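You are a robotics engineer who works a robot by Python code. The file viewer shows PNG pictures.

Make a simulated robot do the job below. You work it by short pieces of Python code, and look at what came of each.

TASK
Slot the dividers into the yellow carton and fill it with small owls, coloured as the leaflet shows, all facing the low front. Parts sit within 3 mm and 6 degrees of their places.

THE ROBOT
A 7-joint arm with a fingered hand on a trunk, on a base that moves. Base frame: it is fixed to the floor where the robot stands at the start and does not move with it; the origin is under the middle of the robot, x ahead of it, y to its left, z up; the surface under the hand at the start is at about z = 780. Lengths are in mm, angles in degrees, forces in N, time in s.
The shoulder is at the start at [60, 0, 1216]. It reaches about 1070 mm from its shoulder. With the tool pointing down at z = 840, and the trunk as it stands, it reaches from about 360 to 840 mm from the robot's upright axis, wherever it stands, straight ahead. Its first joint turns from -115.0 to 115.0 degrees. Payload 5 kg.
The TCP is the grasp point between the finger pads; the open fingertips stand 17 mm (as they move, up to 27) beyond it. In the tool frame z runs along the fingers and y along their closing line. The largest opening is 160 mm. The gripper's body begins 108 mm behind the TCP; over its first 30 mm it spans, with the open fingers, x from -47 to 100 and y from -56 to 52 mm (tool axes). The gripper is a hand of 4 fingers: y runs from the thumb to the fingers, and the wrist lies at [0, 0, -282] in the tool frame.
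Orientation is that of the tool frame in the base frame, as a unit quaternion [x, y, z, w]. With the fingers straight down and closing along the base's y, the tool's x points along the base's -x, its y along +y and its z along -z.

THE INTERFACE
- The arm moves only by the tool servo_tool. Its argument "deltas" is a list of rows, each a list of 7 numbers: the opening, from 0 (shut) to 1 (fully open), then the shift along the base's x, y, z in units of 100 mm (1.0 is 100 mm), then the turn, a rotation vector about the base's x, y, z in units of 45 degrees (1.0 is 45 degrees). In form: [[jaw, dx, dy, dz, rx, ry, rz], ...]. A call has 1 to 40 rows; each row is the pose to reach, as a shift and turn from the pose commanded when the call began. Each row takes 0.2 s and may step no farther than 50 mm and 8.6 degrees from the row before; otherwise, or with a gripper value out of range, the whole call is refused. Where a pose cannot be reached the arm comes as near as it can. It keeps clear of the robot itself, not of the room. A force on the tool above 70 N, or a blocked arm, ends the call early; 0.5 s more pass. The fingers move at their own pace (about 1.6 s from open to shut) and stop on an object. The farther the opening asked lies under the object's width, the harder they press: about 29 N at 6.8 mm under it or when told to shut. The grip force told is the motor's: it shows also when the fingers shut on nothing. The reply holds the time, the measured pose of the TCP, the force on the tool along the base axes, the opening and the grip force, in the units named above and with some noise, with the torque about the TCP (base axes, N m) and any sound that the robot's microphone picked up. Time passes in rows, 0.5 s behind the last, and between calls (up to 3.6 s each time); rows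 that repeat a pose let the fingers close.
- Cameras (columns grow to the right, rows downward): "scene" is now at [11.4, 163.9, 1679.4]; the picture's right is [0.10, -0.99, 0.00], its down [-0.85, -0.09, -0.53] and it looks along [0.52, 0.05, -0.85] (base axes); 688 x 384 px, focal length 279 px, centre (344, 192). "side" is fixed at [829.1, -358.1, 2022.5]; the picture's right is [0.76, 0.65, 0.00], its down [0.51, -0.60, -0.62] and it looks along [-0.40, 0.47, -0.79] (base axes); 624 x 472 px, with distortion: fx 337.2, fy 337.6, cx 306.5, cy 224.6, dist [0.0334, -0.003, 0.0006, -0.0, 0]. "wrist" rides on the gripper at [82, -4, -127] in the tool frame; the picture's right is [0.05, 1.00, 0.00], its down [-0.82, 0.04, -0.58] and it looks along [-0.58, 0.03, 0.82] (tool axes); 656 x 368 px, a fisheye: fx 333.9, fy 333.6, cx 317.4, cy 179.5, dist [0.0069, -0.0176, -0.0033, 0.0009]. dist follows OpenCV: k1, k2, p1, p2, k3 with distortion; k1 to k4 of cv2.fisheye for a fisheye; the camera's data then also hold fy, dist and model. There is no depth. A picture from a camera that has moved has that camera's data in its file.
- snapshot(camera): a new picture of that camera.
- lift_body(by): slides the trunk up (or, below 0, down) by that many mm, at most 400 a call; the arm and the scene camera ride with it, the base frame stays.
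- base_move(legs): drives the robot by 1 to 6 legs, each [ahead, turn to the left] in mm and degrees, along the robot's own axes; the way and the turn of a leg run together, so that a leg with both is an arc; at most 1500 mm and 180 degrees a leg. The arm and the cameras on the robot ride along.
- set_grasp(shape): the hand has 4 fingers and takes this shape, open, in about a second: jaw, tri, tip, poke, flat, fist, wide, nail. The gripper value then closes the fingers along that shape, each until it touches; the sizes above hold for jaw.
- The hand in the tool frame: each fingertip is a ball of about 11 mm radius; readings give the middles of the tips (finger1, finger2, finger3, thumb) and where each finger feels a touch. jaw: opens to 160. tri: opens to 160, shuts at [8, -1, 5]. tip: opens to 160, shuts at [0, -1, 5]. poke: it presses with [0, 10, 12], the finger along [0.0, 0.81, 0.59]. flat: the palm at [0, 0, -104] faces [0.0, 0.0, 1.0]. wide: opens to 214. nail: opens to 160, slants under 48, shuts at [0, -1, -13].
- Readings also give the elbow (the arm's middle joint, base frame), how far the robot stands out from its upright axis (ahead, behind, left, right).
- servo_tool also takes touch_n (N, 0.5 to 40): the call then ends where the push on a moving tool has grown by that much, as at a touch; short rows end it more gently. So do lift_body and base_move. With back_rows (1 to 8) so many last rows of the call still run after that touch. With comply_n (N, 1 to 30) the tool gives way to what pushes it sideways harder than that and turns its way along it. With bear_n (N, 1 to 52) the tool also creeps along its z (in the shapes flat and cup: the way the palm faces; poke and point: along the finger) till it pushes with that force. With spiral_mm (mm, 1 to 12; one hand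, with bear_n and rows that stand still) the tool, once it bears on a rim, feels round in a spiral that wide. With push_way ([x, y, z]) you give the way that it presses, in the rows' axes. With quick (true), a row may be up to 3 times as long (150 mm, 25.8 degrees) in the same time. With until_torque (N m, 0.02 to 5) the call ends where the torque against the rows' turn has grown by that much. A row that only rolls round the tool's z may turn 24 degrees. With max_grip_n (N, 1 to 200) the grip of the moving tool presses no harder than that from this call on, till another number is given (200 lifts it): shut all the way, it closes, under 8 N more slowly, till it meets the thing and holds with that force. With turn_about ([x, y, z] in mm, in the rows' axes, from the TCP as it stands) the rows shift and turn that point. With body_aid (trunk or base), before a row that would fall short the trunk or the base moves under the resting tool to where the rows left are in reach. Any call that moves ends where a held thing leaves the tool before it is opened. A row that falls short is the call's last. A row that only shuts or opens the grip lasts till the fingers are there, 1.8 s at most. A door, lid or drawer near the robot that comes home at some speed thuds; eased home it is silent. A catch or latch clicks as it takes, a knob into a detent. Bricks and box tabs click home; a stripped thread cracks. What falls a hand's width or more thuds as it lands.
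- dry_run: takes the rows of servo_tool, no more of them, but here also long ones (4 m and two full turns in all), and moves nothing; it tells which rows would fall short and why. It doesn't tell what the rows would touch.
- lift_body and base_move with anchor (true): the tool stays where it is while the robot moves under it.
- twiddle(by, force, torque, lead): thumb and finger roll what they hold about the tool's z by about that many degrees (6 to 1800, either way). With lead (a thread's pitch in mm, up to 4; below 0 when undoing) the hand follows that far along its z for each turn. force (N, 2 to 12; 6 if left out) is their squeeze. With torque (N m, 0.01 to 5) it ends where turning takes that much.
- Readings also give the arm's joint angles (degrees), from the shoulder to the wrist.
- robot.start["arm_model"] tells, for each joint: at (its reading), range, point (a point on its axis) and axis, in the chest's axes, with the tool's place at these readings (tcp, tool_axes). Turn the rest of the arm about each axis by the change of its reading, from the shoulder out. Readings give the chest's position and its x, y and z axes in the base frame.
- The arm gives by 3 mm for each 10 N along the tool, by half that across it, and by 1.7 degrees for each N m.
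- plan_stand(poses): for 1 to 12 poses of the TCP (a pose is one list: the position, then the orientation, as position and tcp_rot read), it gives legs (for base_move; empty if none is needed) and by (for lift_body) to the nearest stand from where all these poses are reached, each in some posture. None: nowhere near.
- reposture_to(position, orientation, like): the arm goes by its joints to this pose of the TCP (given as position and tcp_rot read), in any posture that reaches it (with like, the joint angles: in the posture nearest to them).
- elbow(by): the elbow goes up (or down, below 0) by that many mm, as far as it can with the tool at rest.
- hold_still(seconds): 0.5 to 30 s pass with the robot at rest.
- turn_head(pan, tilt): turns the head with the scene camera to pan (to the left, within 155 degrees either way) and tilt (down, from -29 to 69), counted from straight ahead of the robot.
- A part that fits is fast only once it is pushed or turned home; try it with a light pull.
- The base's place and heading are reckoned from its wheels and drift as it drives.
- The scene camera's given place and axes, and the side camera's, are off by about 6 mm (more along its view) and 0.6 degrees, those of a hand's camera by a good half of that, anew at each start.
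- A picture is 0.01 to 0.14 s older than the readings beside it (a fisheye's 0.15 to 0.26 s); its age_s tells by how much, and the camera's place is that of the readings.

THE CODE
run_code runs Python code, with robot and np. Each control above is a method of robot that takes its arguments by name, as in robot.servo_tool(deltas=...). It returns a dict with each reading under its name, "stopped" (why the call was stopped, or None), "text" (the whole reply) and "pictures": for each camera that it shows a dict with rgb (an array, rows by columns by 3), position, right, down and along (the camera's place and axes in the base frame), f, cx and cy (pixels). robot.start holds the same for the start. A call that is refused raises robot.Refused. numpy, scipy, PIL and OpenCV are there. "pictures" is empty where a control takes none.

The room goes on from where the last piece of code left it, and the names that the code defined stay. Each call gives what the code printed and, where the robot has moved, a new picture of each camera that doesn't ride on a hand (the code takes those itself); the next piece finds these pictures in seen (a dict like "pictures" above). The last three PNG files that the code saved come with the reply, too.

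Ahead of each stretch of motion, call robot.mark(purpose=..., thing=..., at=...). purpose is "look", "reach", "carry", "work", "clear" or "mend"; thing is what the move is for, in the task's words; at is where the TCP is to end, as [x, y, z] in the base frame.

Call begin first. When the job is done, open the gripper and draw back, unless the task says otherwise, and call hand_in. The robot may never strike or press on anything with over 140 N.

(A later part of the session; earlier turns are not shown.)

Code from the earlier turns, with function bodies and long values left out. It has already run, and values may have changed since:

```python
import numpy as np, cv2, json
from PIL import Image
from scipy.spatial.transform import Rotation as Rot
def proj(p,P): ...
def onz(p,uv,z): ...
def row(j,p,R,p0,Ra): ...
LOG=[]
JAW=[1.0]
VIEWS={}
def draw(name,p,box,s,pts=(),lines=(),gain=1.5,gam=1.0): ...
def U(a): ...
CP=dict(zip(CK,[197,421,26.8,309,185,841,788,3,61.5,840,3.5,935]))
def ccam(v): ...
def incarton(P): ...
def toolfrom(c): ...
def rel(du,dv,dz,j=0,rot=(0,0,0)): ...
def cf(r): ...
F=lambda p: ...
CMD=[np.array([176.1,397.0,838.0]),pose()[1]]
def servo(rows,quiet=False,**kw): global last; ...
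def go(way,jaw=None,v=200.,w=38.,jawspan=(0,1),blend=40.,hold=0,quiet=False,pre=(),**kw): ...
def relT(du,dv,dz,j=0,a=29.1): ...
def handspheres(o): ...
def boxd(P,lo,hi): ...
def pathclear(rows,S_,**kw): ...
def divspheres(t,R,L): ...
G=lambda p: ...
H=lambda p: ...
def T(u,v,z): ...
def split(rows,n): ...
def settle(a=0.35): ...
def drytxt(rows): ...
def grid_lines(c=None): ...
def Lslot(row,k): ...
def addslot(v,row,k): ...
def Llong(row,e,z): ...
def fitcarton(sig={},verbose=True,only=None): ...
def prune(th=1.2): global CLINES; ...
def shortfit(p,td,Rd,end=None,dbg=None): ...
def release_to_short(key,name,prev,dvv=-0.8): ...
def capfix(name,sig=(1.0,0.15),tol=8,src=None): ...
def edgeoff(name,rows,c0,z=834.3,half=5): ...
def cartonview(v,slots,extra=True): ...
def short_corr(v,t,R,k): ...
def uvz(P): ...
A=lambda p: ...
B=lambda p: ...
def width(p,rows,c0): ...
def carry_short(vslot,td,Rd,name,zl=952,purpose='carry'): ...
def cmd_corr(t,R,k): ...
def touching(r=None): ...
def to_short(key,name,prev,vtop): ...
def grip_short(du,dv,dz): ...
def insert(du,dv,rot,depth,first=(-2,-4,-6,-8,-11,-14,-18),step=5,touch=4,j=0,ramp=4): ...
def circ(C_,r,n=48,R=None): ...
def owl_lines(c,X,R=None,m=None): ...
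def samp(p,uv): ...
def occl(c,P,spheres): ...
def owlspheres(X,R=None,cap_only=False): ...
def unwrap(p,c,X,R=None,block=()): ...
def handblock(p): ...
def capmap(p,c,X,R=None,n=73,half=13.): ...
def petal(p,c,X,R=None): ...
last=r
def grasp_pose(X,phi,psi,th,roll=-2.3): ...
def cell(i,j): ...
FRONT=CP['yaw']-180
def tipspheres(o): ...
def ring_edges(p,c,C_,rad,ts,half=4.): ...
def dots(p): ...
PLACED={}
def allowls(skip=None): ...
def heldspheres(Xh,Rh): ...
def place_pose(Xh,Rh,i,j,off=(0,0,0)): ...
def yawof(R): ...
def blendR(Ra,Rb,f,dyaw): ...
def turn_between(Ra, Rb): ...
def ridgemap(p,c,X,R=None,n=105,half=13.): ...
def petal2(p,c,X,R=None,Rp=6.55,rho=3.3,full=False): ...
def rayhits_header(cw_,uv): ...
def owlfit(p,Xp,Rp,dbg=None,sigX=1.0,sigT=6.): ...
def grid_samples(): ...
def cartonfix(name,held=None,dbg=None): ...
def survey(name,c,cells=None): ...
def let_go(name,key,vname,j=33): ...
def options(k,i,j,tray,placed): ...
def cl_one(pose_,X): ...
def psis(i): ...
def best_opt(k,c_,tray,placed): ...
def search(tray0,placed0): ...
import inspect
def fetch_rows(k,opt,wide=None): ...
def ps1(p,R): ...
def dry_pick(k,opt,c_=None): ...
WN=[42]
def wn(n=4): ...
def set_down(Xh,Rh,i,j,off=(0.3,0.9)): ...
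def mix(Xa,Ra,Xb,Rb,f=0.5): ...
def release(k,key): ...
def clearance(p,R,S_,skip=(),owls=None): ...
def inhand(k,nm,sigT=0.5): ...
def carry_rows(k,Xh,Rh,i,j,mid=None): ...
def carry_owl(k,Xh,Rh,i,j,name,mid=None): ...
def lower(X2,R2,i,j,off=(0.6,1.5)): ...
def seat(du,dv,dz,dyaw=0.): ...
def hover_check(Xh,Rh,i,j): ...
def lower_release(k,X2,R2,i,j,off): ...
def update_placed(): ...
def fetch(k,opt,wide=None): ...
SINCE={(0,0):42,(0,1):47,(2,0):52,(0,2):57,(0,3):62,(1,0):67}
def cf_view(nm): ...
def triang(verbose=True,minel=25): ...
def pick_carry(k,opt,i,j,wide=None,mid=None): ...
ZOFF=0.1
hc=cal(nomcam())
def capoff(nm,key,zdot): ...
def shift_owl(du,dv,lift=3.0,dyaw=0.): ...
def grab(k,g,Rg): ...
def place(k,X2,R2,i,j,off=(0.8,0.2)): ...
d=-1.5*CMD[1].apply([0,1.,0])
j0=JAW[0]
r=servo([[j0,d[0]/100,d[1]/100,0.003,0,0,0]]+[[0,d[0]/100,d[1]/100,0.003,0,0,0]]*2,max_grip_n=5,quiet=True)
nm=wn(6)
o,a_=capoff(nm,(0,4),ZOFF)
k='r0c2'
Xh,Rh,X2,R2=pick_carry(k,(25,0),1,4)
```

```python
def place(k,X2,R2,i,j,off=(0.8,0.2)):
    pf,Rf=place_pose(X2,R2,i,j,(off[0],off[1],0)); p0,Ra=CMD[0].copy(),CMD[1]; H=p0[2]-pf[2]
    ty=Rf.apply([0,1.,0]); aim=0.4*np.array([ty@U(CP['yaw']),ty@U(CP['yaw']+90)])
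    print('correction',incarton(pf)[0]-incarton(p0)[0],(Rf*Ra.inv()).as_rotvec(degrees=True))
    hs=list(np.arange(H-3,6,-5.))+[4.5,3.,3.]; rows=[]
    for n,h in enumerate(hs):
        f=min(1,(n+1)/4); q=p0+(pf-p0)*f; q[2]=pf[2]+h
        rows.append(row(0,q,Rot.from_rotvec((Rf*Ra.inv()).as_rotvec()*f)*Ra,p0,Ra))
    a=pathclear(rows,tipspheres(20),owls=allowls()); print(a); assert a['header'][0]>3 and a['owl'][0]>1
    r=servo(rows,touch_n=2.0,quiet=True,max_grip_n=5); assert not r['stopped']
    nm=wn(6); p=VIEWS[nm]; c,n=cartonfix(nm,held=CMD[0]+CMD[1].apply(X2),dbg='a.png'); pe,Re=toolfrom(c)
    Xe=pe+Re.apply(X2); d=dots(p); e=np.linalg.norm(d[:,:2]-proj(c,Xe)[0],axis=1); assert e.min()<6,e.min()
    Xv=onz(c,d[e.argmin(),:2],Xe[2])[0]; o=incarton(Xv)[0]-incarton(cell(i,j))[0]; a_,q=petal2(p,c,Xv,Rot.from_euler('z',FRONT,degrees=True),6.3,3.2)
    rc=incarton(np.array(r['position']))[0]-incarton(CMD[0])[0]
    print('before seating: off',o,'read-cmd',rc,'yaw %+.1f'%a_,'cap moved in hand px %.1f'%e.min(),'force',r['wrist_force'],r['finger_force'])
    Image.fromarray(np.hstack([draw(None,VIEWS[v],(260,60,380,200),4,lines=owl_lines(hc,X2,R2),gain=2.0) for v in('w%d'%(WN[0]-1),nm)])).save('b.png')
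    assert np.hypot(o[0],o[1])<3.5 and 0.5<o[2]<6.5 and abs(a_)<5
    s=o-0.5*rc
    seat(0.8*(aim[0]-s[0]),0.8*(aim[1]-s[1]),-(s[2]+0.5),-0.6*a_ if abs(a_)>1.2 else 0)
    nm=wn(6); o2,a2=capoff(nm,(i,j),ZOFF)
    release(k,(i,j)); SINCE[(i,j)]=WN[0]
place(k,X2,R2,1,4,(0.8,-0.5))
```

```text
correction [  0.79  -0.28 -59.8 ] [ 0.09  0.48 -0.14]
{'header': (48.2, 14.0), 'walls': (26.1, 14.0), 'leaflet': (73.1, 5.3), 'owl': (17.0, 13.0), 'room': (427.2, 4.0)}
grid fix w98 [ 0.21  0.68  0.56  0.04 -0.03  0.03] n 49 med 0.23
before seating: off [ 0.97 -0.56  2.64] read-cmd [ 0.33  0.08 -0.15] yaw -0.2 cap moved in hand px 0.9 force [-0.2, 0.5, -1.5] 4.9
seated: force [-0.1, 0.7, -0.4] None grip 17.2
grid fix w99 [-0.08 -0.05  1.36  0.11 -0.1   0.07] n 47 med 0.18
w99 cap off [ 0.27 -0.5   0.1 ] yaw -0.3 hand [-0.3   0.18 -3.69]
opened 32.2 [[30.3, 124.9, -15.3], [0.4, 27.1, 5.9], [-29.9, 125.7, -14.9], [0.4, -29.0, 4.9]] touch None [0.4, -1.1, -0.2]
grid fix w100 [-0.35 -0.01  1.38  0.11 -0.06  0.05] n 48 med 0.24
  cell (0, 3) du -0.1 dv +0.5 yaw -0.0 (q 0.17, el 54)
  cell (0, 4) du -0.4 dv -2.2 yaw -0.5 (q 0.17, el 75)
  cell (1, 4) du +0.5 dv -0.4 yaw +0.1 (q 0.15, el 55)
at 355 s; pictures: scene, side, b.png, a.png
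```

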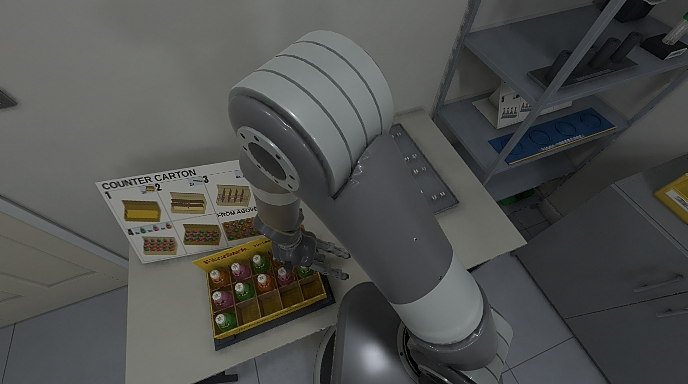

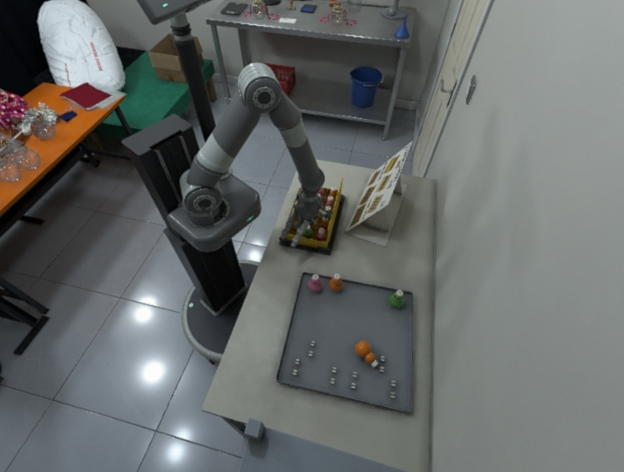

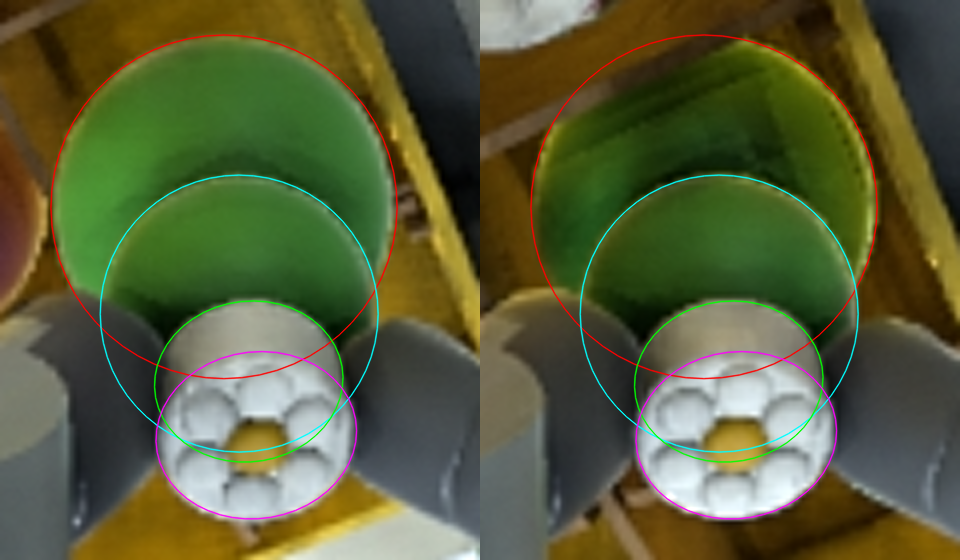

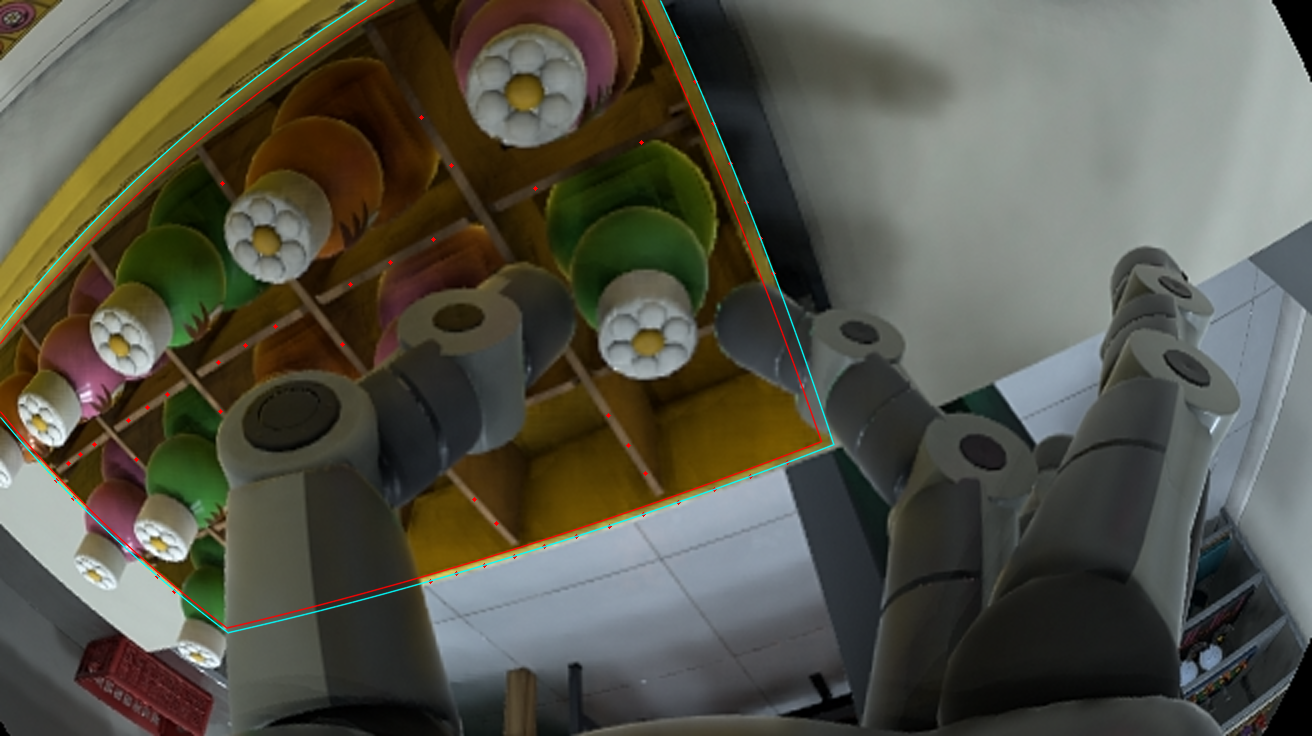

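```python
k='r0c1'; g,Rg,dsr,Re,nm=fetch(k,(-165,0))
for psi in(-165,-160,-155,-150):
    p_,R_=grasp_pose(cell(2,1),FRONT,psi,0); print(psi,clearance(p_,R_,tipspheres(33),owls=PLACED))
```

```text
22 turn 118 {'header': (47.5, 1.0), 'walls': (22.0, 0.0), 'leaflet': (73.6, 2.0), 'owl': (12.0, 0.0), 'room': (230.6, 22.0)} own (3.8, 0.7) every row is in reach
w101 caps ['r0c0', 'r0c1', 'r0c4'] seen-read [0.88 0.58 1.41] read-cmd [-2.44 -1.7  -4.43] grip 32.6 [-1.1, 0.6, 0.6]
petals (-0.797427048103625, 0.10906455217029942)
-165 {'header': 82.90042354818281, 'walls': 26.41159973127816, 'leaflet': 139.68532046843242, 'owl': 7.091856463071389, 'room': 504.21031254967454}
-160 {'header': 72.49074194070978, 'walls': 25.116391203199726, 'leaflet': 130.0801628826307, 'owl': 3.1853366451501373, 'room': 494.86167350889525}
-155 {'header': 62.796098142924535, 'walls': 23.966095760760304, 'leaflet': 121.01467685237475, 'owl': 0.6686639254576789, 'room': 486.08718395142984}
-150 {'header': 54.178336908079984, 'walls': 22.96763680145599, 'leaflet': 112.55785620024497, 'owl': 0.579415328302753, 'room': 477.95362304099234}
at 360 s; pictures: scene, side, a.png
```

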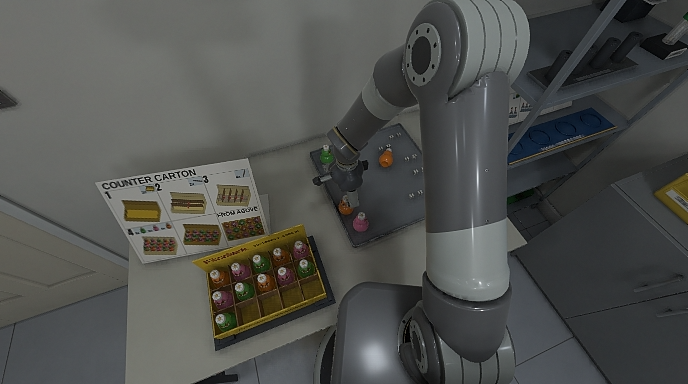

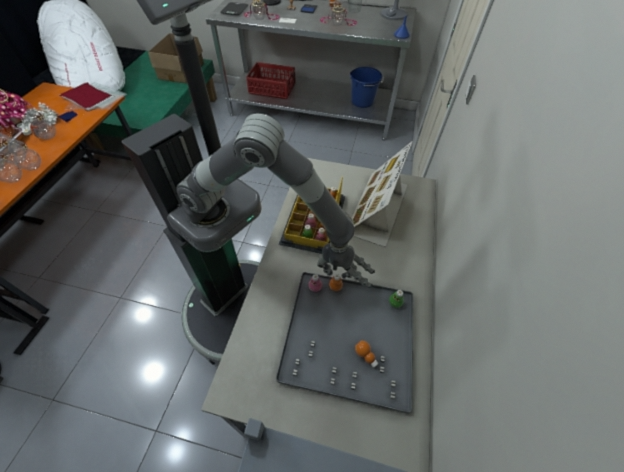

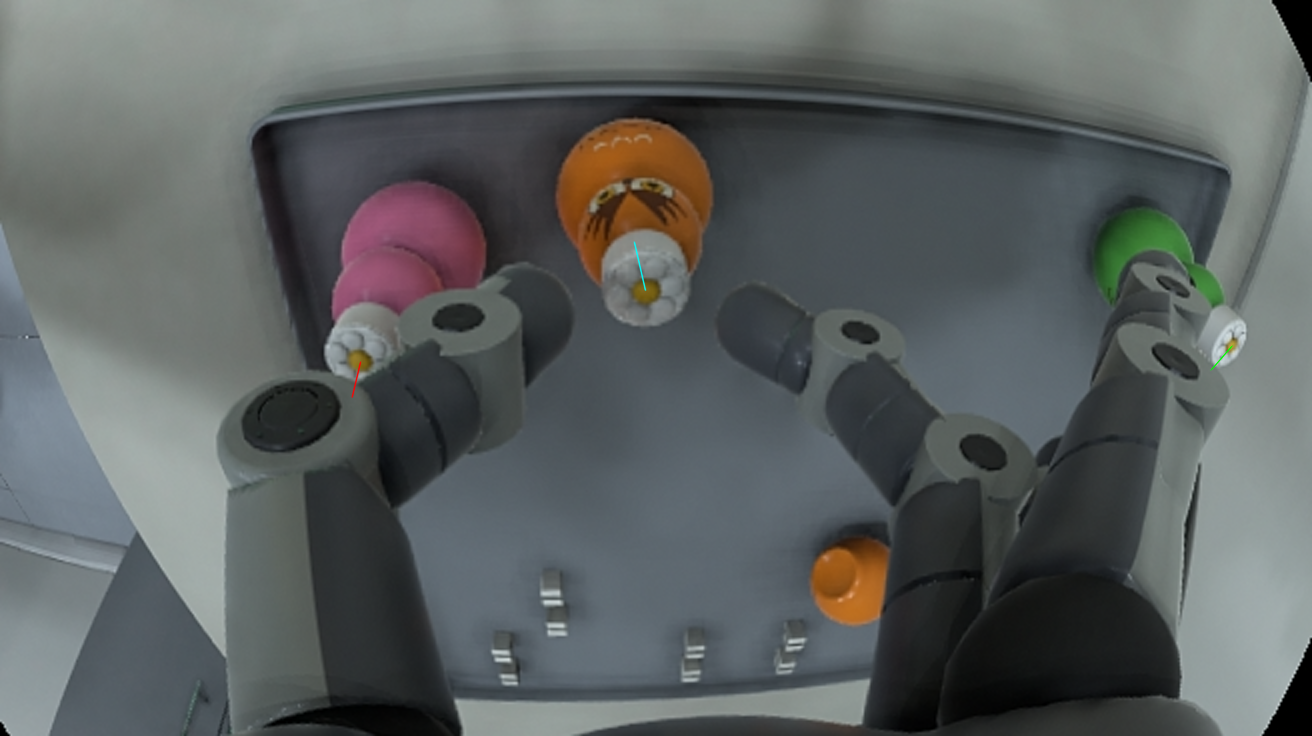

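```python
e=np.array(last['position'])-CMD[0]
Xh,Rh=grab(k,g-0.6*dsr*[1,1,0]-0.2*e+[0,0,0.5],Rg); carry_owl(k,Xh,Rh,2,1,'orange owl'); X2,R2,bias=hover_check(Xh,Rh,2,1)
```

```text
down [ 0.79 -1.2  -0.72] [-0.2, 0.2, 0.5]
grip 19.9 12.1 touch [None, [0.5, 11.6, 5.7], None, [1.9, -10.4, 3.9]] [-0.3, -0.2, 0.2]
w102 caps ['r0c4'] seen-cmd [ 1.66 -1.21  0.23] [-0.29 -0.18 -0.12]
owl in hand: dot [ 1.11  0.78 -0.82] moved [-0.7   2.27  0.11] tilt [ 0.29 -0.11] yaw -0.5 (q 0.16) edges 34 med 0.32
17 turn 75 {'header': (38.1, 10.0), 'walls': (84.6, 17.0), 'leaflet': (30.6, 9.7), 'owl': (29.6, 0.0), 'room': (230.6, 0.0)} {'header': (61.8, 8.3), 'walls': (18.2, 17.0), 'leaflet': (140.8, 10.3), 'owl': (6.9, 10.7), 'room': (340.0, 0.0)} every row is in reach
Traceback (most recent call last):
  File "code133", line 2, in <module>
    Xh,Rh=grab(k,g-0.6*dsr*[1,1,0]-0.2*e+[0,0,0.5],Rg); carry_owl(k,Xh,Rh,2,1,'orange owl'); X2,R2,bias=hover_check(Xh,Rh,2,1)
                                                        ~~~~~~~~~^^^^^^^^^^^^^^^^^^^^^^^^^^
  File "code101", line 21, in carry_owl
    rows,pt,ok=carry_rows(k,Xh,Rh,i,j,mid); assert ok
                                                   ^^
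AssertionError
at 363 s; pictures: scene, side, a.png
```

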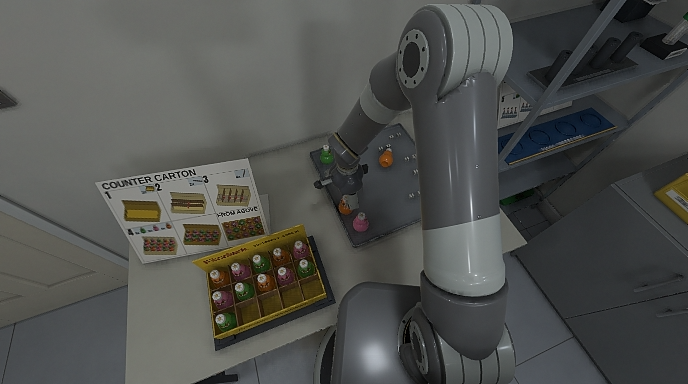

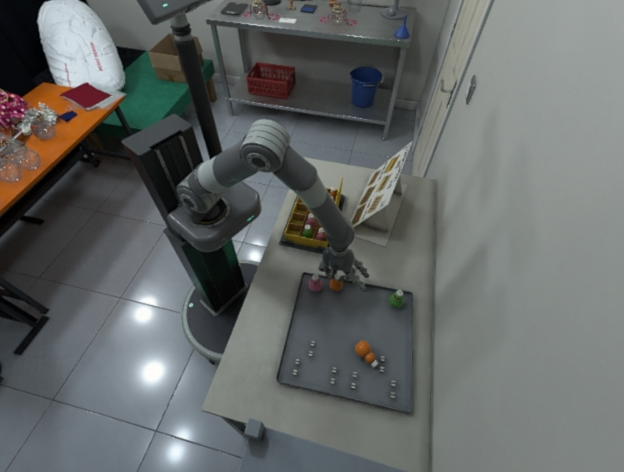

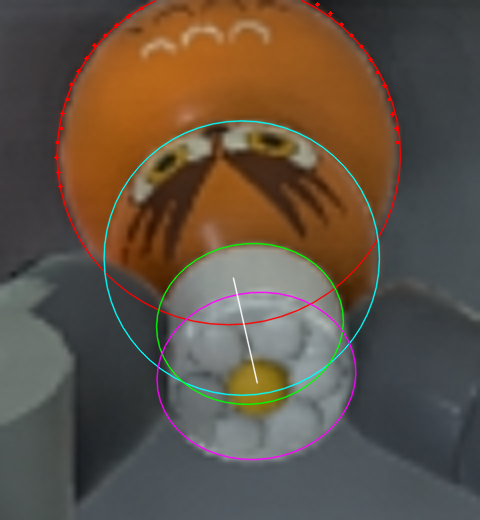

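```python
s_=inspect.getsource(carry_rows).replace("(max(uin,15),-215)),984)","(max(uin,15),-215)),984 if i<2 else 1000)").replace("(22 if i==0 else 34)","(22,34,44)[i]").replace("if cv-45<-175:","if cv-45<-175 and i<2:")
exec(s_)
carry_owl(k,Xh,Rh,2,1,'orange owl'); X2,R2,bias=hover_check(Xh,Rh,2,1)
```

```text
17 turn 75 {'header': (52.4, 10.0), 'walls': (84.6, 17.0), 'leaflet': (31.0, 9.7), 'owl': (29.6, 0.0), 'room': (230.6, 0.0)} {'header': (61.8, 8.7), 'walls': (18.2, 17.0), 'leaflet': (140.7, 10.0), 'owl': (20.5, 10.7), 'room': (340.0, 0.0)} every row is in reach
stopped: None | ypr [11.93, -0.51, 2.71] | {'clock': 367.0, 'position': [117.2, 448.3, 942.4], 'wrist_force': [0.4, -0.2, -0.8], 'torque': [-0.08, 0.01, -0.01], 'grip_width': 20.0, 'finger_force': 11.8, 'fingertips': [[30.0, 94.8, 4.7], [0.0, 19.8, 4.9], [-29.9, 95.2, 4.8], [-0.3, -20.3, 3.2]]}
    ['touch: [-, [0.6, 11.8, 4.4], -, [0.5, -10.2, 4.2]]']
   read-cmd [ 1.17 -0.29 -0.52] [ 0.1  -0.12 -0.05]
owl in hand: dot [ 0.95  1.21 -0.68] moved [-0.16  0.43  0.14] tilt [ 0.01 -0.29] yaw +0.1 (q 0.18) edges 35 med 0.33
grid fix w103 [-1.   -0.22  0.17  0.02 -0.13  0.12] n 55 med 0.17
w103 seen-read (u,v,z) [-0.45 -0.78 -0.63] read-cmd [ 0.92 -0.78 -0.52]
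  cell (2, 0) du -1.3 dv -0.2 yaw +1.3 (q 0.13, el 61)
at 367 s; pictures: scene, side, a.png
```

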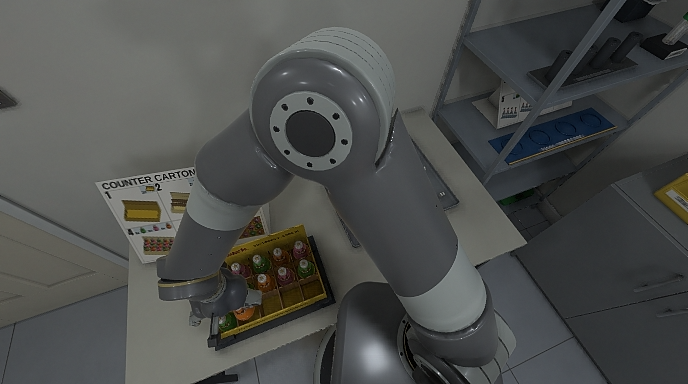

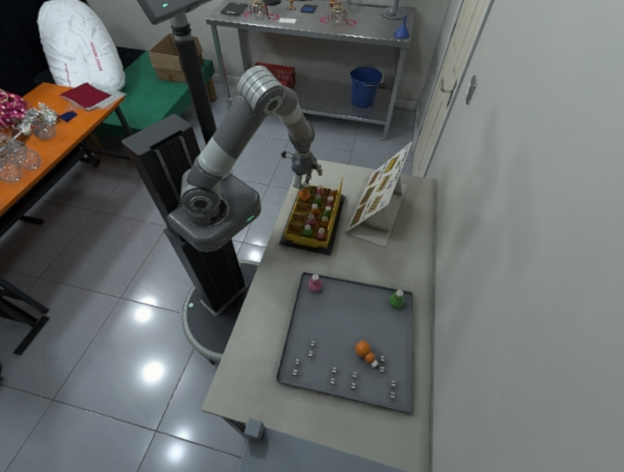

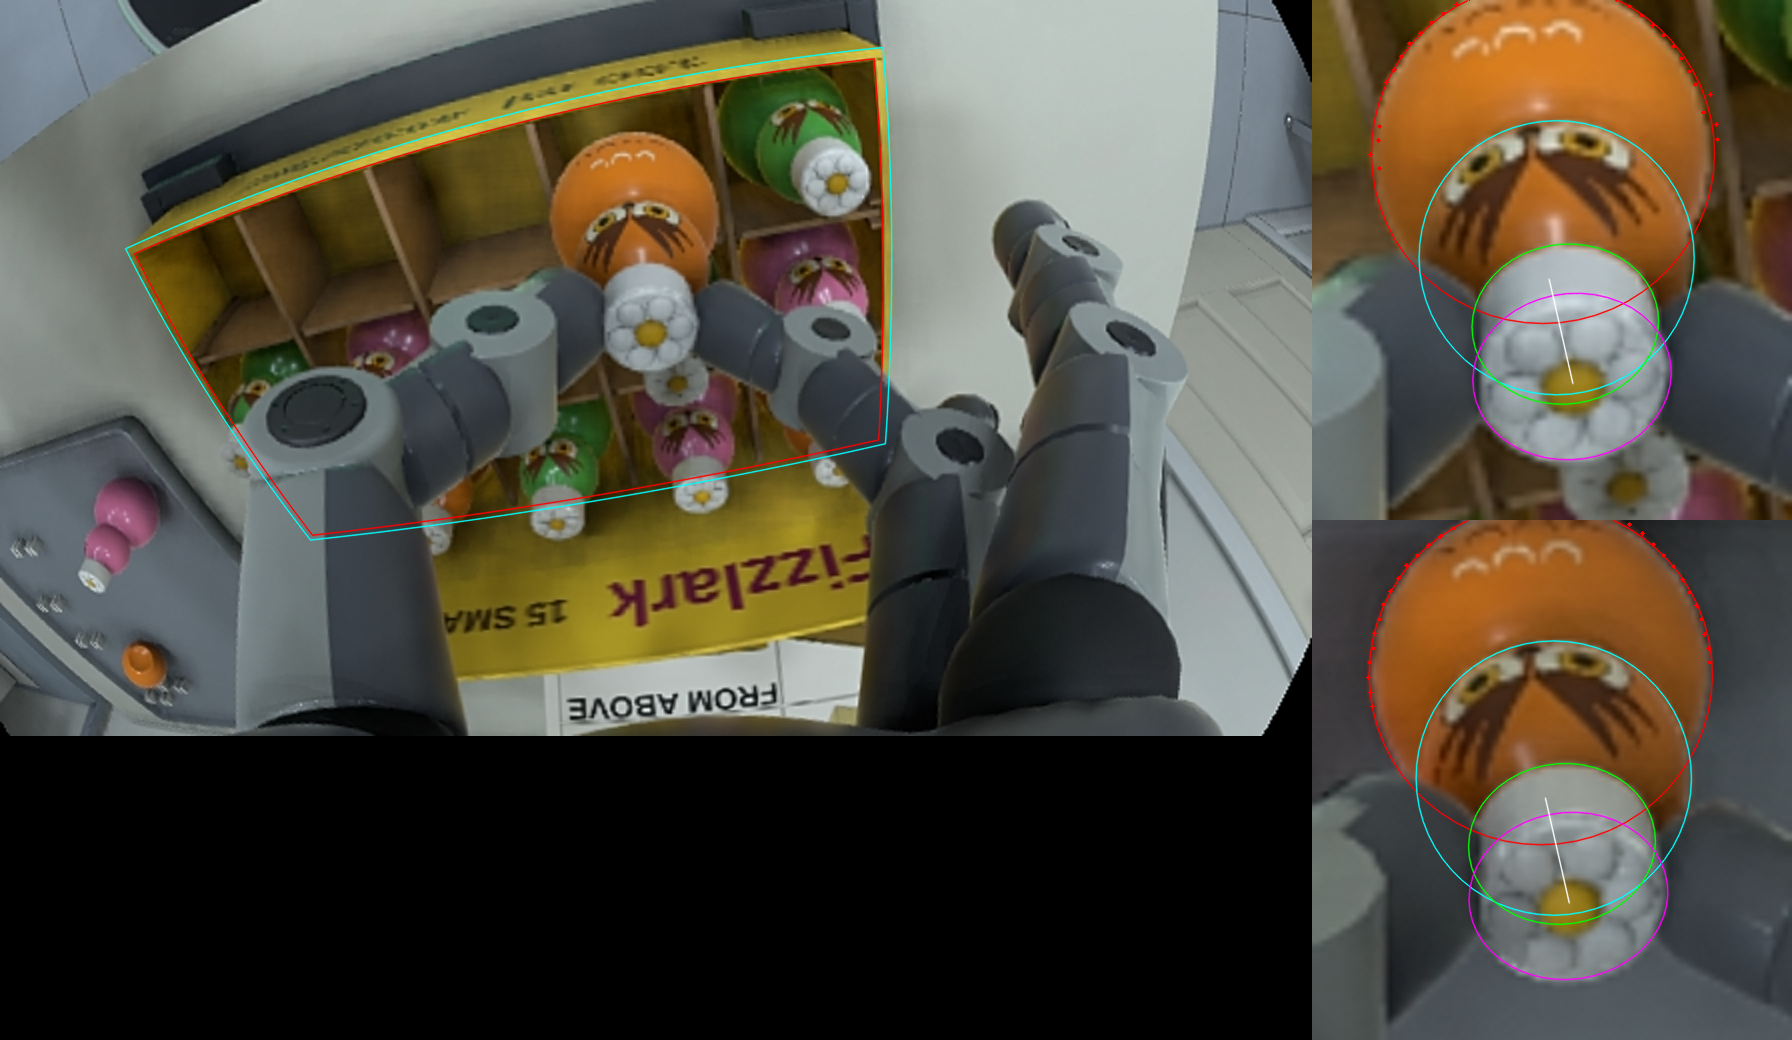

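```python
def sparecheck(p,R,tips):
    out={}
    for n in(0,2):
        P=p+R.apply(tips[n]); out[n]=min((round(float(np.hypot(*(P-X)[:2])-22.4),1),key) for key,X in PLACED.items())
    return out
pf,Rf=place_pose(X2,R2,2,1,(0.2,0.7,0)); print('as curled now',sparecheck(pf,Rf,np.array(last['fingertips'])))
p0,Ra=CMD[0].copy(),CMD[1]; rows=[]
for n,h in enumerate([57,52,47,42,37,33]):
    f=min(1,(n+1)/4); q=p0+(pf-p0)*f; q[2]=pf[2]+h
    rows.append(row(14/160,q,Rot.from_rotvec((Rf*Ra.inv()).as_rotvec()*f)*Ra,p0,Ra))
r=servo(rows,touch_n=2.0,max_grip_n=5); print(sparecheck(pf,Rf,np.array(last['fingertips'])))
nm=wn(6); X3,R3=owlfit(VIEWS[nm],X2,R2,'a.png',sigT=2.)
```

```text
as curled now {0: (14.8, (2, 0)), 2: (0.4, (1, 0))}
stopped: None | ypr [11.93, -0.53, 2.83] | {'clock': 368.7, 'position': [115.7, 448.1, 915.6], 'wrist_force': [0.1, -0.6, -0.4], 'torque': [-0.01, 0.02, 0.01], 'grip_width': 18.8, 'finger_force': 5.0, 'fingertips': [[29.7, 99.6, 3.2], [-0.1, 20.4, 6.5], [-30.4, 98.3, 3.9], [0.0, -21.2, 3.8]]}
    ['touch: [-, [0.5, 12.7, 6.0], -, [1.3, -10.1, 5.2]]']
   read-cmd [-0.13 -0.74 -0.45] [0.07 0.14 0.02]
{0: (19.3, (2, 0)), 2: (2.8, (1, 0))}
owl in hand: dot [ 1.34  1.36 -0.66] moved [0.39 0.15 0.02] tilt [0.96 0.02] yaw -0.1 (q 0.17) edges 38 med 0.21
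at 369 s; pictures: scene, side, a.png
```

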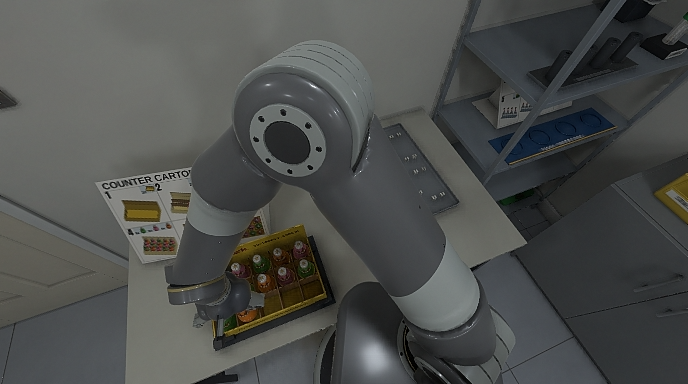

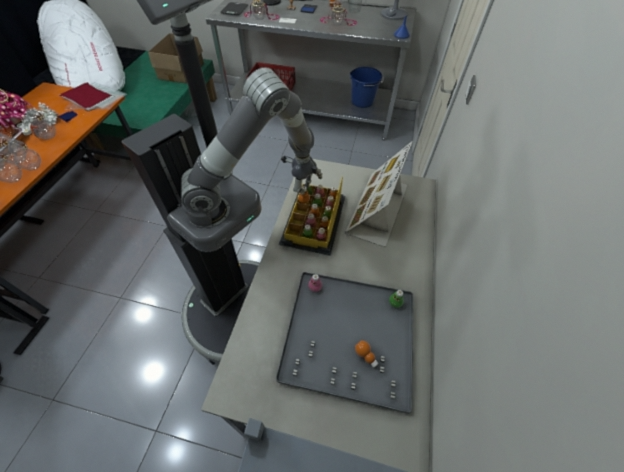

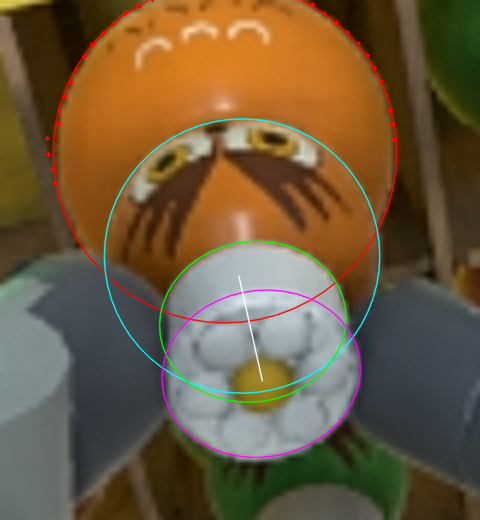

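```python
s=robot.snapshot(camera='wrist'); print(s['text'][:600])
for t in LOG[-14:]: print([l for l in t.split('\n') if l.startswith(('clock','fingertips','finger_f'))])
def linkclear(p,R,y,z=4):
    S_=[]
    for x in(-30,30):
        J=np.array([(y,z),(y-12.5-(y-98)*0.3,z-28)])
        for t in np.linspace(0,1,15): S_.append([x,*(J[0]*(1-t)+J[1]*t),11+t])
    return clearance(p,R,np.array(S_),owls=PLACED)['owl']
update_placed(); print(incarton(PLACED[(1,0)]))
for dy in(0,1,2,3):
    pf,Rf=place_pose(X3,R3,2,1,(0.0,0.5,0)); Rz=Rot.from_euler('z',dy,degrees=True)
    print(dy,[round(linkclear(pf,Rz*Rf,y),1) for y in(95,98,101,104,107)],round(clearance(pf,Rz*Rf,tipspheres(33)[:,:],owls={k_:v for k_,v in PLACED.items() if k_==(2,0)})['owl'],1))
```

```text
taken
['clock: 337.3', 'finger_force: 5.1', 'fingertips: [[29.7, 101.4, 2.5], [-0.2, 18.6, 5.8], [-30.5, 101.1, 2.6], [0.2, -22.2, 4.1]]']
['clock: 338.7', 'finger_force: 0.0', 'fingertips: [[29.9, 123.7, -14.4], [-0.2, 27.0, 7.0], [-30.3, 125.6, -15.5], [0.0, -28.8, 5.3]]']
['clock: 342.0', 'finger_force: 0.0', 'fingertips: [[30.5, 124.9, -15.2], [-0.2, 27.0, 7.0], [-30.5, 123.9, -14.3], [0.0, -28.8, 5.3]]']
['clock: 343.7', 'finger_force: 0.0', 'fingertips: [[30.5, 124.9, -15.2], [-0.2, 27.0, 7.0], [-30.5, 123.9, -14.3], [0.0, -28.8, 5.3]]']
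['clock: 345.2', 'finger_force: 11.9', 'fingertips: [[30.2, 109.3, -2.5], [-0.2, 19.0, 6.7], [-30.2, 109.5, -1.9], [0.1, -21.2, 4.5]]']
['clock: 349.0', 'finger_force: 11.8', 'fingertips: [[29.7, 96.4, 3.8], [-0.2, 19.0, 6.7], [-29.4, 100.0, 3.5], [0.1, -21.2, 4.5]]']
['clock: 352.0', 'finger_force: 4.9', 'fingertips: [[29.7, 101.0, 2.1], [-0.2, 19.0, 6.7], [-30.2, 98.7, 1.8], [-0.3, -22.4, 4.6]]']
['clock: 353.0', 'finger_force: 4.7', 'fingertips: [[29.6, 99.2, 2.1], [-0.2, 19.0, 6.7], [-30.2, 98.7, 1.8], [-0.3, -22.4, 4.6]]']
['clock: 354.6', 'finger_force: 0.1', 'fingertips: [[30.3, 124.9, -15.3], [0.4, 27.1, 5.9], [-29.9, 125.7, -14.9], [0.4, -29.0, 4.9]]']
['clock: 359.7', 'finger_force: 0.1', 'fingertips: [[30.3, 124.9, -15.3], [0.4, 27.1, 5.9], [-29.8, 123.4, -13.3], [0.4, -29.0, 4.9]]']
['clock: 361.3', 'finger_force: 0.1', 'fingertips: [[30.3, 124.9, -15.3], [0.4, 27.1, 5.9], [-29.8, 123.4, -13.3], [0.4, -29.0, 4.9]]']
['clock: 363.0', 'finger_force: 12.1', 'fingertips: [[29.1, 107.0, -2.5], [0.0, 19.8, 4.9], [-30.1, 107.9, -0.7], [0.0, -19.8, 4.4]]']
['clock: 367.0', 'finger_force: 11.8', 'fingertips: [[30.0, 94.8, 4.7], [0.0, 19.8, 4.9], [-29.9, 95.2, 4.8], [-0.3, -20.3, 3.2]]']
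['clock: 368.7', 'finger_force: 5.0', 'fingertips: [[29.7, 99.6, 3.2], [-0.1, 20.4, 6.5], [-30.4, 98.3, 3.9], [0.0, -21.2, 3.8]]']
[[ -1.88 124.12 883.77]]
0 [-0.0, 2.4, 4.7, 7.0, 9.3] 10.0
1 [1.2, 3.5, 5.8, 8.1, 10.3] 9.7
2 [2.4, 4.7, 7.0, 9.2, 11.4] 9.4
3 [3.7, 5.9, 8.1, 10.3, 12.5] 9.2
at 369 s; pictures: none, as the robot has not moved
```

```python
pf,Rf=place_pose(X3,R3,2,1,(0.1,0.8,0)); Rz=Rot.from_euler('z',2.0,degrees=True); Rf=Rz*Rf
p0,Ra=CMD[0].copy(),CMD[1]; H=p0[2]-pf[2]; rows=[]
print(incarton(pf)[0]-incarton(p0)[0],(Rf*Ra.inv()).as_rotvec(degrees=True))
for n,h in enumerate(list(np.arange(H-3,6,-5.))+[4.5,3.,3.]):
    f=min(1,(n+1)/3); q=p0+(pf-p0)*f; q[2]=pf[2]+h
    rows.append(row(14/160,q,Rot.from_rotvec((Rf*Ra.inv()).as_rotvec()*f)*Ra,p0,Ra))
r=servo(rows,touch_n=2.0); nm=wn(6); p=VIEWS[nm]; c,n=cartonfix(nm,held=CMD[0]+CMD[1].apply(X3),dbg='a.png'); pe,Re=toolfrom(c)
Xe=pe+Re.apply(X3); d=dots(p); e=np.linalg.norm(d[:,:2]-proj(c,Xe)[0],axis=1)
Xv=onz(c,d[e.argmin(),:2],Xe[2])[0]; o=incarton(Xv)[0]-incarton(cell(2,1))[0]; a_,q=petal2(p,c,Xv,Rot.from_euler('z',FRONT,degrees=True),6.3,3.2)
rc=incarton(np.array(r['position']))[0]-incarton(CMD[0])[0]; print(o,rc,a_,e.min(),linkclear(pe,Re,r['fingertips'][2][1])); survey(nm,c)
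```

```text
[  0.24  -0.13 -33.01] [0.84 0.47 2.11]
stopped: None | ypr [14.0, -0.58, 3.74] | {'clock': 370.5, 'position': [116.3, 449.2, 885.5], 'wrist_force': [-0.3, 0.7, -0.6], 'torque': [-0.01, -0.01, -0.01], 'grip_width': 18.8, 'finger_force': 4.9, 'fingertips': [[29.2, 100.6, 2.1], [-0.1, 20.4, 6.5], [-30.6, 99.1, 1.9], [0.0, -21.2, 3.8]]}
    ['touch: [-, [-0.3, 11.8, 6.6], -, [1.4, -10.2, 5.3]]']
   read-cmd [ 0.19  0.37 -0.53] [ 0.13 -0.16 -0.01]
grid fix w105 [ 0.1   0.67 -0.33 -0.04 -0.07  0.17] n 56 med 0.16
[1.14 0.81 3.37] [ 0.34  0.24 -0.53] 1.8405064669191873 0.03682580257552773 6.922799718142601
  cell (2, 0) du -1.5 dv -0.5 yaw +0.8 (q 0.14, el 51)
at 371 s; pictures: scene, side, a.png
```

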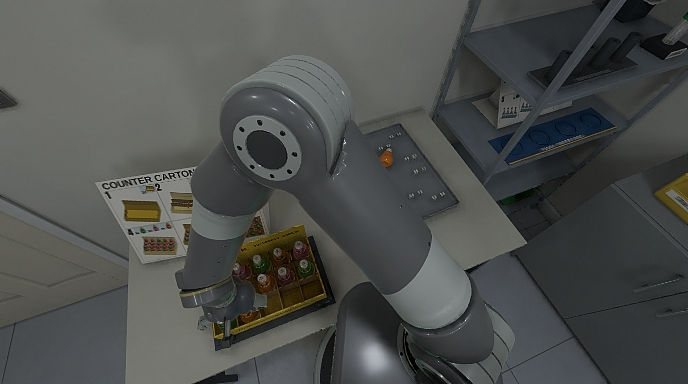

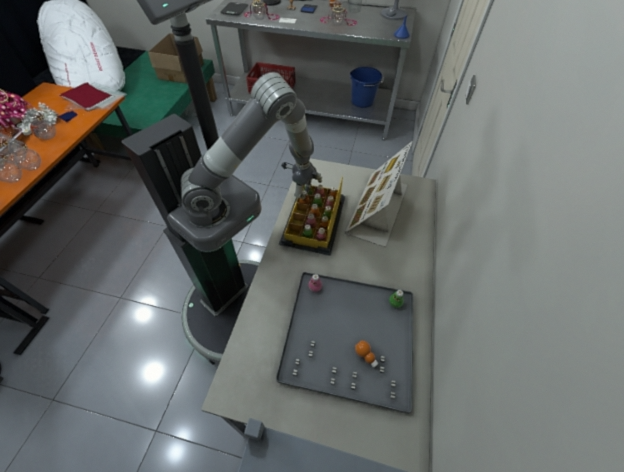

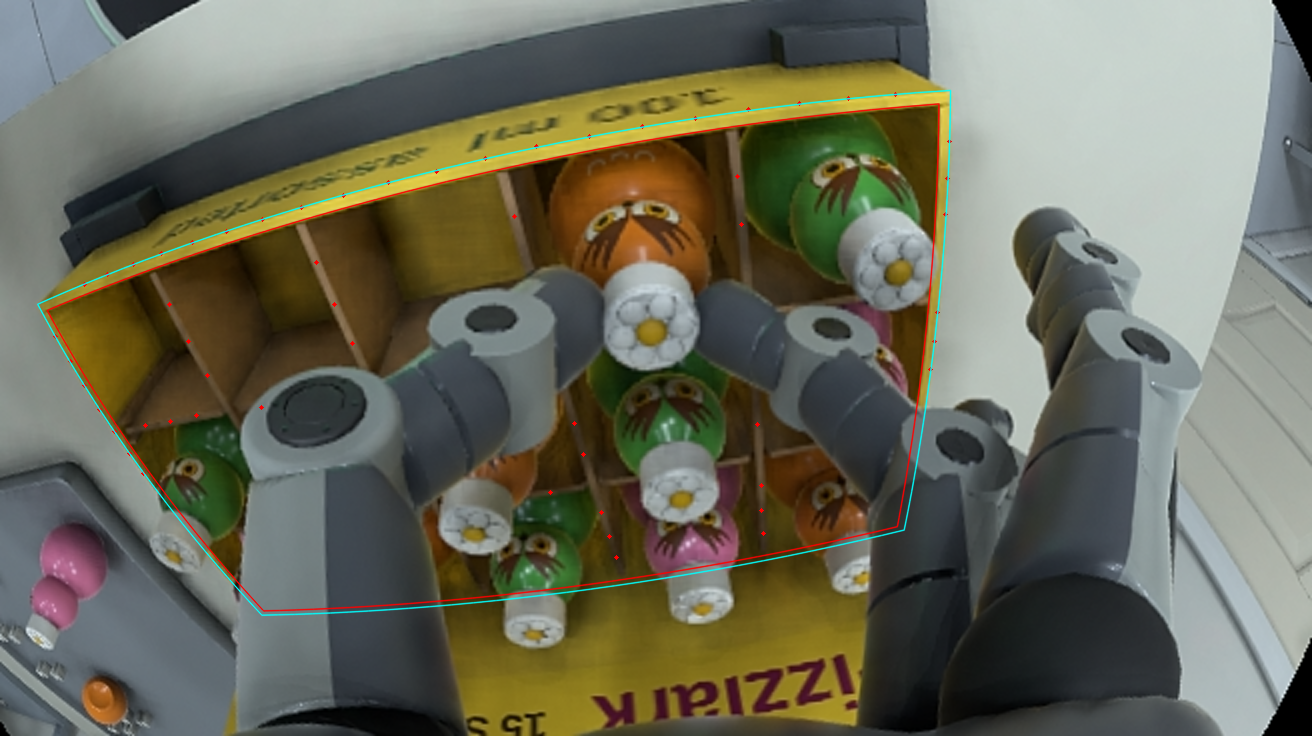

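```python
def seat(du,dv,dz,dyaw=0.):
    d=du*U(CP['yaw'])+dv*U(CP['yaw']+90); rows=[]
    n=max(3,int(np.ceil(abs(dz)/1.3)))
    for a in range(1,n+1):
        f=min(1,a/max(1,n-2)); rows.append([JAW[0],d[0]*f/100,d[1]*f/100,dz*a/n/100,0,0,dyaw*f/45])
    r=servo(rows,touch_n=1.5,quiet=True); print('seated: force',r['wrist_force'],r['stopped'],'grip',r['grip_width']); return r
seat(-0.6,-0.3,-4.0); nm=wn(6); capoff(nm,(2,1),ZOFF); release(k,(2,1)); SINCE[(2,1)]=WN[0]; x=triang(True)
```

```text
seated: force [-0.5, 0.3, -0.3] None grip 18.8
grid fix w106 [-0.35  0.4  -0.37 -0.03 -0.04  0.26] n 57 med 0.19
w106 cap off [-0.27  0.95  0.1 ] yaw +1.9 hand [ 1.1  -0.65 -1.16]
opened 31.5 [[29.9, 125.0, -14.5], [-0.6, 27.5, 7.0], [-29.8, 122.0, -11.2], [0.0, -28.9, 3.8]] touch None [0.4, -0.3, -0.1]
grid fix w107 [-1.06  0.29 -0.28 -0.02 -0.05  0.18] n 57 med 0.21
  cell (2, 0) du -1.6 dv -0.5 yaw -0.3 (q 0.17, el 50)
  cell (2, 1) du +0.1 dv +0.5 yaw +1.2 (q 0.19, el 55)
dot height rel. ZC -0.12 (ZOFF 0.10)
(0, 0) du -0.3 dv -1.5 [('w42', 68, (-0.1, -1.2)), ('w45', 66, (-0.1, -1.4)), ('w50', 41, (0.7, -1.3)), ('w51', 30, (1.3, -1.5)), ('w52', 30, (1.0, -1.4)), ('w55', 56, (-0.2, -1.5)), ('w56', 45, (-0.4, -1.8)), ('w57', 44, (-0.5, -1.7)), ('w60', 45, (-0.2, -1.5)), ('w61', 35, (-0.4, -1.3)), ('w62', 35, (-0.4, -1.5)), ('w65', 82, (-0.4, -1.4)), ('w66', 80, (-0.4, -1.4)), ('w67', 79, (-0.4, -1.5)), ('w70', 64, (-0.2, -1.5)), ('w71', 54, (-0.3, -1.6)), ('w72', 54, (-0.4, -1.6)), ('w75', 50, (-0.4, -1.6)), ('w76', 40, (-0.5, -1.7)), ('w77', 39, (-0.4, -1.8)), ('w80', 40, (-0.5, -1.8)), ('w81', 30, (-0.4, -1.8)), ('w82', 30, (-0.4, -1.6)), ('w83', 30, (-0.4, -1.6)), ('w84', 30, (-0.4, -1.7)), ('w85', 30, (-0.4, -1.6)), ('w86', 30, (-0.3, -1.5)), ('w89', 37, (-0.3, -1.9)), ('w97',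 34, (-0.4, -2.0)), ('w103', 40, (1.2, -1.8)), ('w104', 36, (0.6, -1.0)), ('w105', 30, (0.9, -1.2)), ('w106', 29, (1.0, -1.3)), ('w107', 29, (0.5, -1.3))]
(0, 1) du -1.0 dv +1.0 [('w47', 65, (-0.8, 1.1)), ('w50', 40, (-0.2, 1.4)), ('w51', 29, (0.4, 0.9)), ('w52', 28, (0.4, 1.1)), ('w55', 67, (-0.9, 1.1)), ('w60', 54, (-0.8, 1.1)), ('w61', 45, (-1.1, 1.2)), ('w62', 45, (-1.1, 1.1)), ('w66', 63, (-1.0, 1.0)), ('w67', 63, (-1.1, 1.0)), ('w70', 80, (-0.9, 1.2)), ('w71', 75, (-1.0, 1.1)), ('w72', 75, (-1.0, 1.1)), ('w75', 63, (-1.0, 1.0)), ('w76', 55, (-1.0, 0.9)), ('w77', 54, (-1.0, 0.8)), ('w80', 50, (-1.2, 0.8)), ('w81', 40, (-1.1, 0.8)), ('w82', 39, (-1.1, 0.9)), ('w83', 39, (-1.1, 0.9)), ('w84', 39, (-1.1, 0.9)), ('w85', 40, (-1.1, 0.8)), ('w86', 40, (-1.1, 0.9)), ('w89', 44, (-0.9, 0.9)), ('w90', 35, (-0.9, 0.2)), ('w91', 35, (-1.1, 0.8)), ('w92', 35, (-1.0, 0.9)), ('w93', 34, (-0.8, 0.5)), ('w94', 34, (-1.0, 0.7)), ('w97', 41, (-1.2, 0.5)), ('w98', 30, (-1.0, 0.3)), ('w99', 30, (-1.1, 0.4)), ('w100', 30, (-1.0, 0.6)), ('w103', 41, (-0.1, 1.3)), ('w104', 37, (-0.2, 1.3)), ('w105', 31, (-0.2, 1.3)), ('w106', 30, (-0.3, 1.2)), ('w107', 30, (-0.4, 1.3))]
(2, 0) du -1.6 dv -0.5 [('w52', 54, (-1.3, -0.3)), ('w61', 27, (-1.3, -0.9)), ('w65', 51, (-2.0, -0.5)), ('w66', 40, (-2.1, -0.4)), ('w67', 40, (-2.2, -0.4)), ('w70', 47, (-2.9, -1.1)), ('w71', 36, (-1.7, -0.7)), ('w72', 36, (-1.6, -0.7)), ('w89', 32, (-1.7, -1.2)), ('w97', 31, (-1.8, -1.5)), ('w103', 61, (-1.2, -0.2)), ('w104', 57, (-1.3, -0.3)), ('w105', 51, (-1.3, -0.4)), ('w106', 50, (-1.4, -0.3)), ('w107', 50, (-1.4, -0.4))]
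(0, 2) du +0.8 dv +0.5 [('w57', 65, (0.7, 0.8)), ('w60', 66, (1.1, 0.7)), ('w66', 45, (0.7, 0.4)), ('w67', 45, (0.7, 0.3)), ('w75', 79, (0.8, 0.7)), ('w76', 76, (0.8, 0.6)), ('w77', 75, (0.7, 0.5)), ('w80', 63, (0.6, 0.5)), ('w81', 54, (0.8, 0.5)), ('w82', 54, (0.8, 0.4)), ('w83', 54, (0.8, 0.4)), ('w84', 54, (0.8, 0.5)), ('w85', 55, (0.8, 0.4)), ('w86', 55, (0.7, 0.5)), ('w89', 54, (1.1, 0.5)), ('w90', 45, (1.0, -0.1)), ('w91', 45, (0.9, 0.6)), ('w92', 45, (1.1, 0.5)), ('w93', 44, (1.0, 0.2)), ('w94', 44, (0.9, 0.3)), ('w97', 50, (0.8, 0.3)), ('w98', 39, (0.8, -0.1)), ('w99', 39, (0.6, -0.0)), ('w100', 39, (0.8, 0.1)), ('w103', 40, (1.6, 0.9)), ('w104', 35, (1.6, 0.9)), ('w105', 30, (1.6, 0.8)), ('w106', 29, (1.8, 0.8)), ('w107', 29, (1.6, 0.7))]
(0, 3) du -0.2 dv +0.8 [('w62', 66, (0.1, 1.1)), ('w66', 34, (-0.2, 0.5)), ('w67', 34, (-0.2, 0.5)), ('w80', 80, (-0.2, 0.8)), ('w81', 76, (-0.1, 0.9)), ('w82', 75, (-0.2, 0.8)), ('w83', 75, (-0.2, 0.8)), ('w84', 75, (-0.1, 0.9)), ('w85', 76, (-0.2, 0.8)), ('w86', 76, (-0.3, 0.8)), ('w89', 66, (0.3, 0.9)), ('w97', 64, (-0.2, 0.7)), ('w98', 54, (0.0, 0.3)), ('w99', 54, (-0.2, 0.5)), ('w100', 54, (-0.1, 0.6))]
(1, 0) du -1.8 dv -0.2 [('w67', 55, (-2.1, 0.0)), ('w80', 38, (-1.9, -0.3)), ('w81', 29, (-1.8, -0.4)), ('w82', 28, (-1.8, -0.4)), ('w83', 28, (-1.8, -0.4)), ('w84', 28, (-1.7, -0.6)), ('w85', 29, (-1.8, -0.4)), ('w86', 29, (-1.6, -0.4)), ('w89', 35, (-1.9, -0.2)), ('w90', 26, (-1.4, -1.0)), ('w91', 26, (-1.5, -0.6)), ('w92', 26, (-1.6, -0.4)), ('w93', 26, (-1.5, -0.6)), ('w94', 26, (-1.5, -0.6)), ('w97', 33, (-1.8, -0.7))]
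(1, 1) du +0.2 dv +0.4 [('w72', 55, (0.1, 0.4)), ('w80', 47, (-0.2, 0.3)), ('w85', 36, (1.7, 1.2)), ('w89', 41, (0.1, 0.2)), ('w90', 32, (0.2, -0.2)), ('w91', 31, (0.1, 0.1)), ('w92', 31, (0.2, 0.2)), ('w93', 31, (0.3, -0.1)), ('w94', 31, (0.2, -0.0)), ('w97', 39, (-0.1, -0.1)), ('w98', 29, (0.1, -0.2)), ('w99', 28, (0.2, -0.4)), ('w100', 28, (0.2, -0.2)), ('w103', 51, (0.7, 0.8)), ('w104', 47, (0.6, 0.7)), ('w105', 41, (0.6, 0.6)), ('w106', 40, (0.6, 0.7)), ('w107', 40, (0.6, 0.7))]
(1, 2) du +2.3 dv -0.9 [('w77', 55, (1.8, -1.0)), ('w80', 57, (2.5, -1.2)), ('w97', 47, (3.5, -1.5)), ('w104', 44, (2.3, -0.7)), ('w105', 39, (2.3, -0.7)), ('w106', 38, (2.3, -0.8)), ('w107', 37, (2.3, -0.8))]
(1, 3) du +0.1 dv +1.9 [('w86', 56, (-0.2, 1.9)), ('w90', 45, (0.1, 1.7)), ('w91', 44, (-0.0, 2.0)), ('w92', 44, (0.3, 2.0)), ('w93', 44, (0.3, 1.8)), ('w94', 44, (0.1, 1.8))]
(0, 4) du -0.4 dv -2.3 [('w94', 65, (0.1, -2.3)), ('w97', 80, (-0.4, -2.2)), ('w98', 75, (-0.3, -2.4)), ('w99', 75, (-0.5, -2.3)), ('w100', 75, (-0.4, -2.2))]
(1, 4) du +0.4 dv -0.3 [('w100', 55, (0.3, -0.3)), ('w103', 37, (0.4, -0.6)), ('w104', 33, (0.5, -0.1)), ('w105', 28, (0.3, -0.0)), ('w106', 27, (0.4, -0.2)), ('w107', 27, (0.4, -0.1))]
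(2, 1) du +0.2 dv +0.5 [('w107', 55, (0.2, 0.5))]
at 373 s; pictures: scene, side, a.png
```

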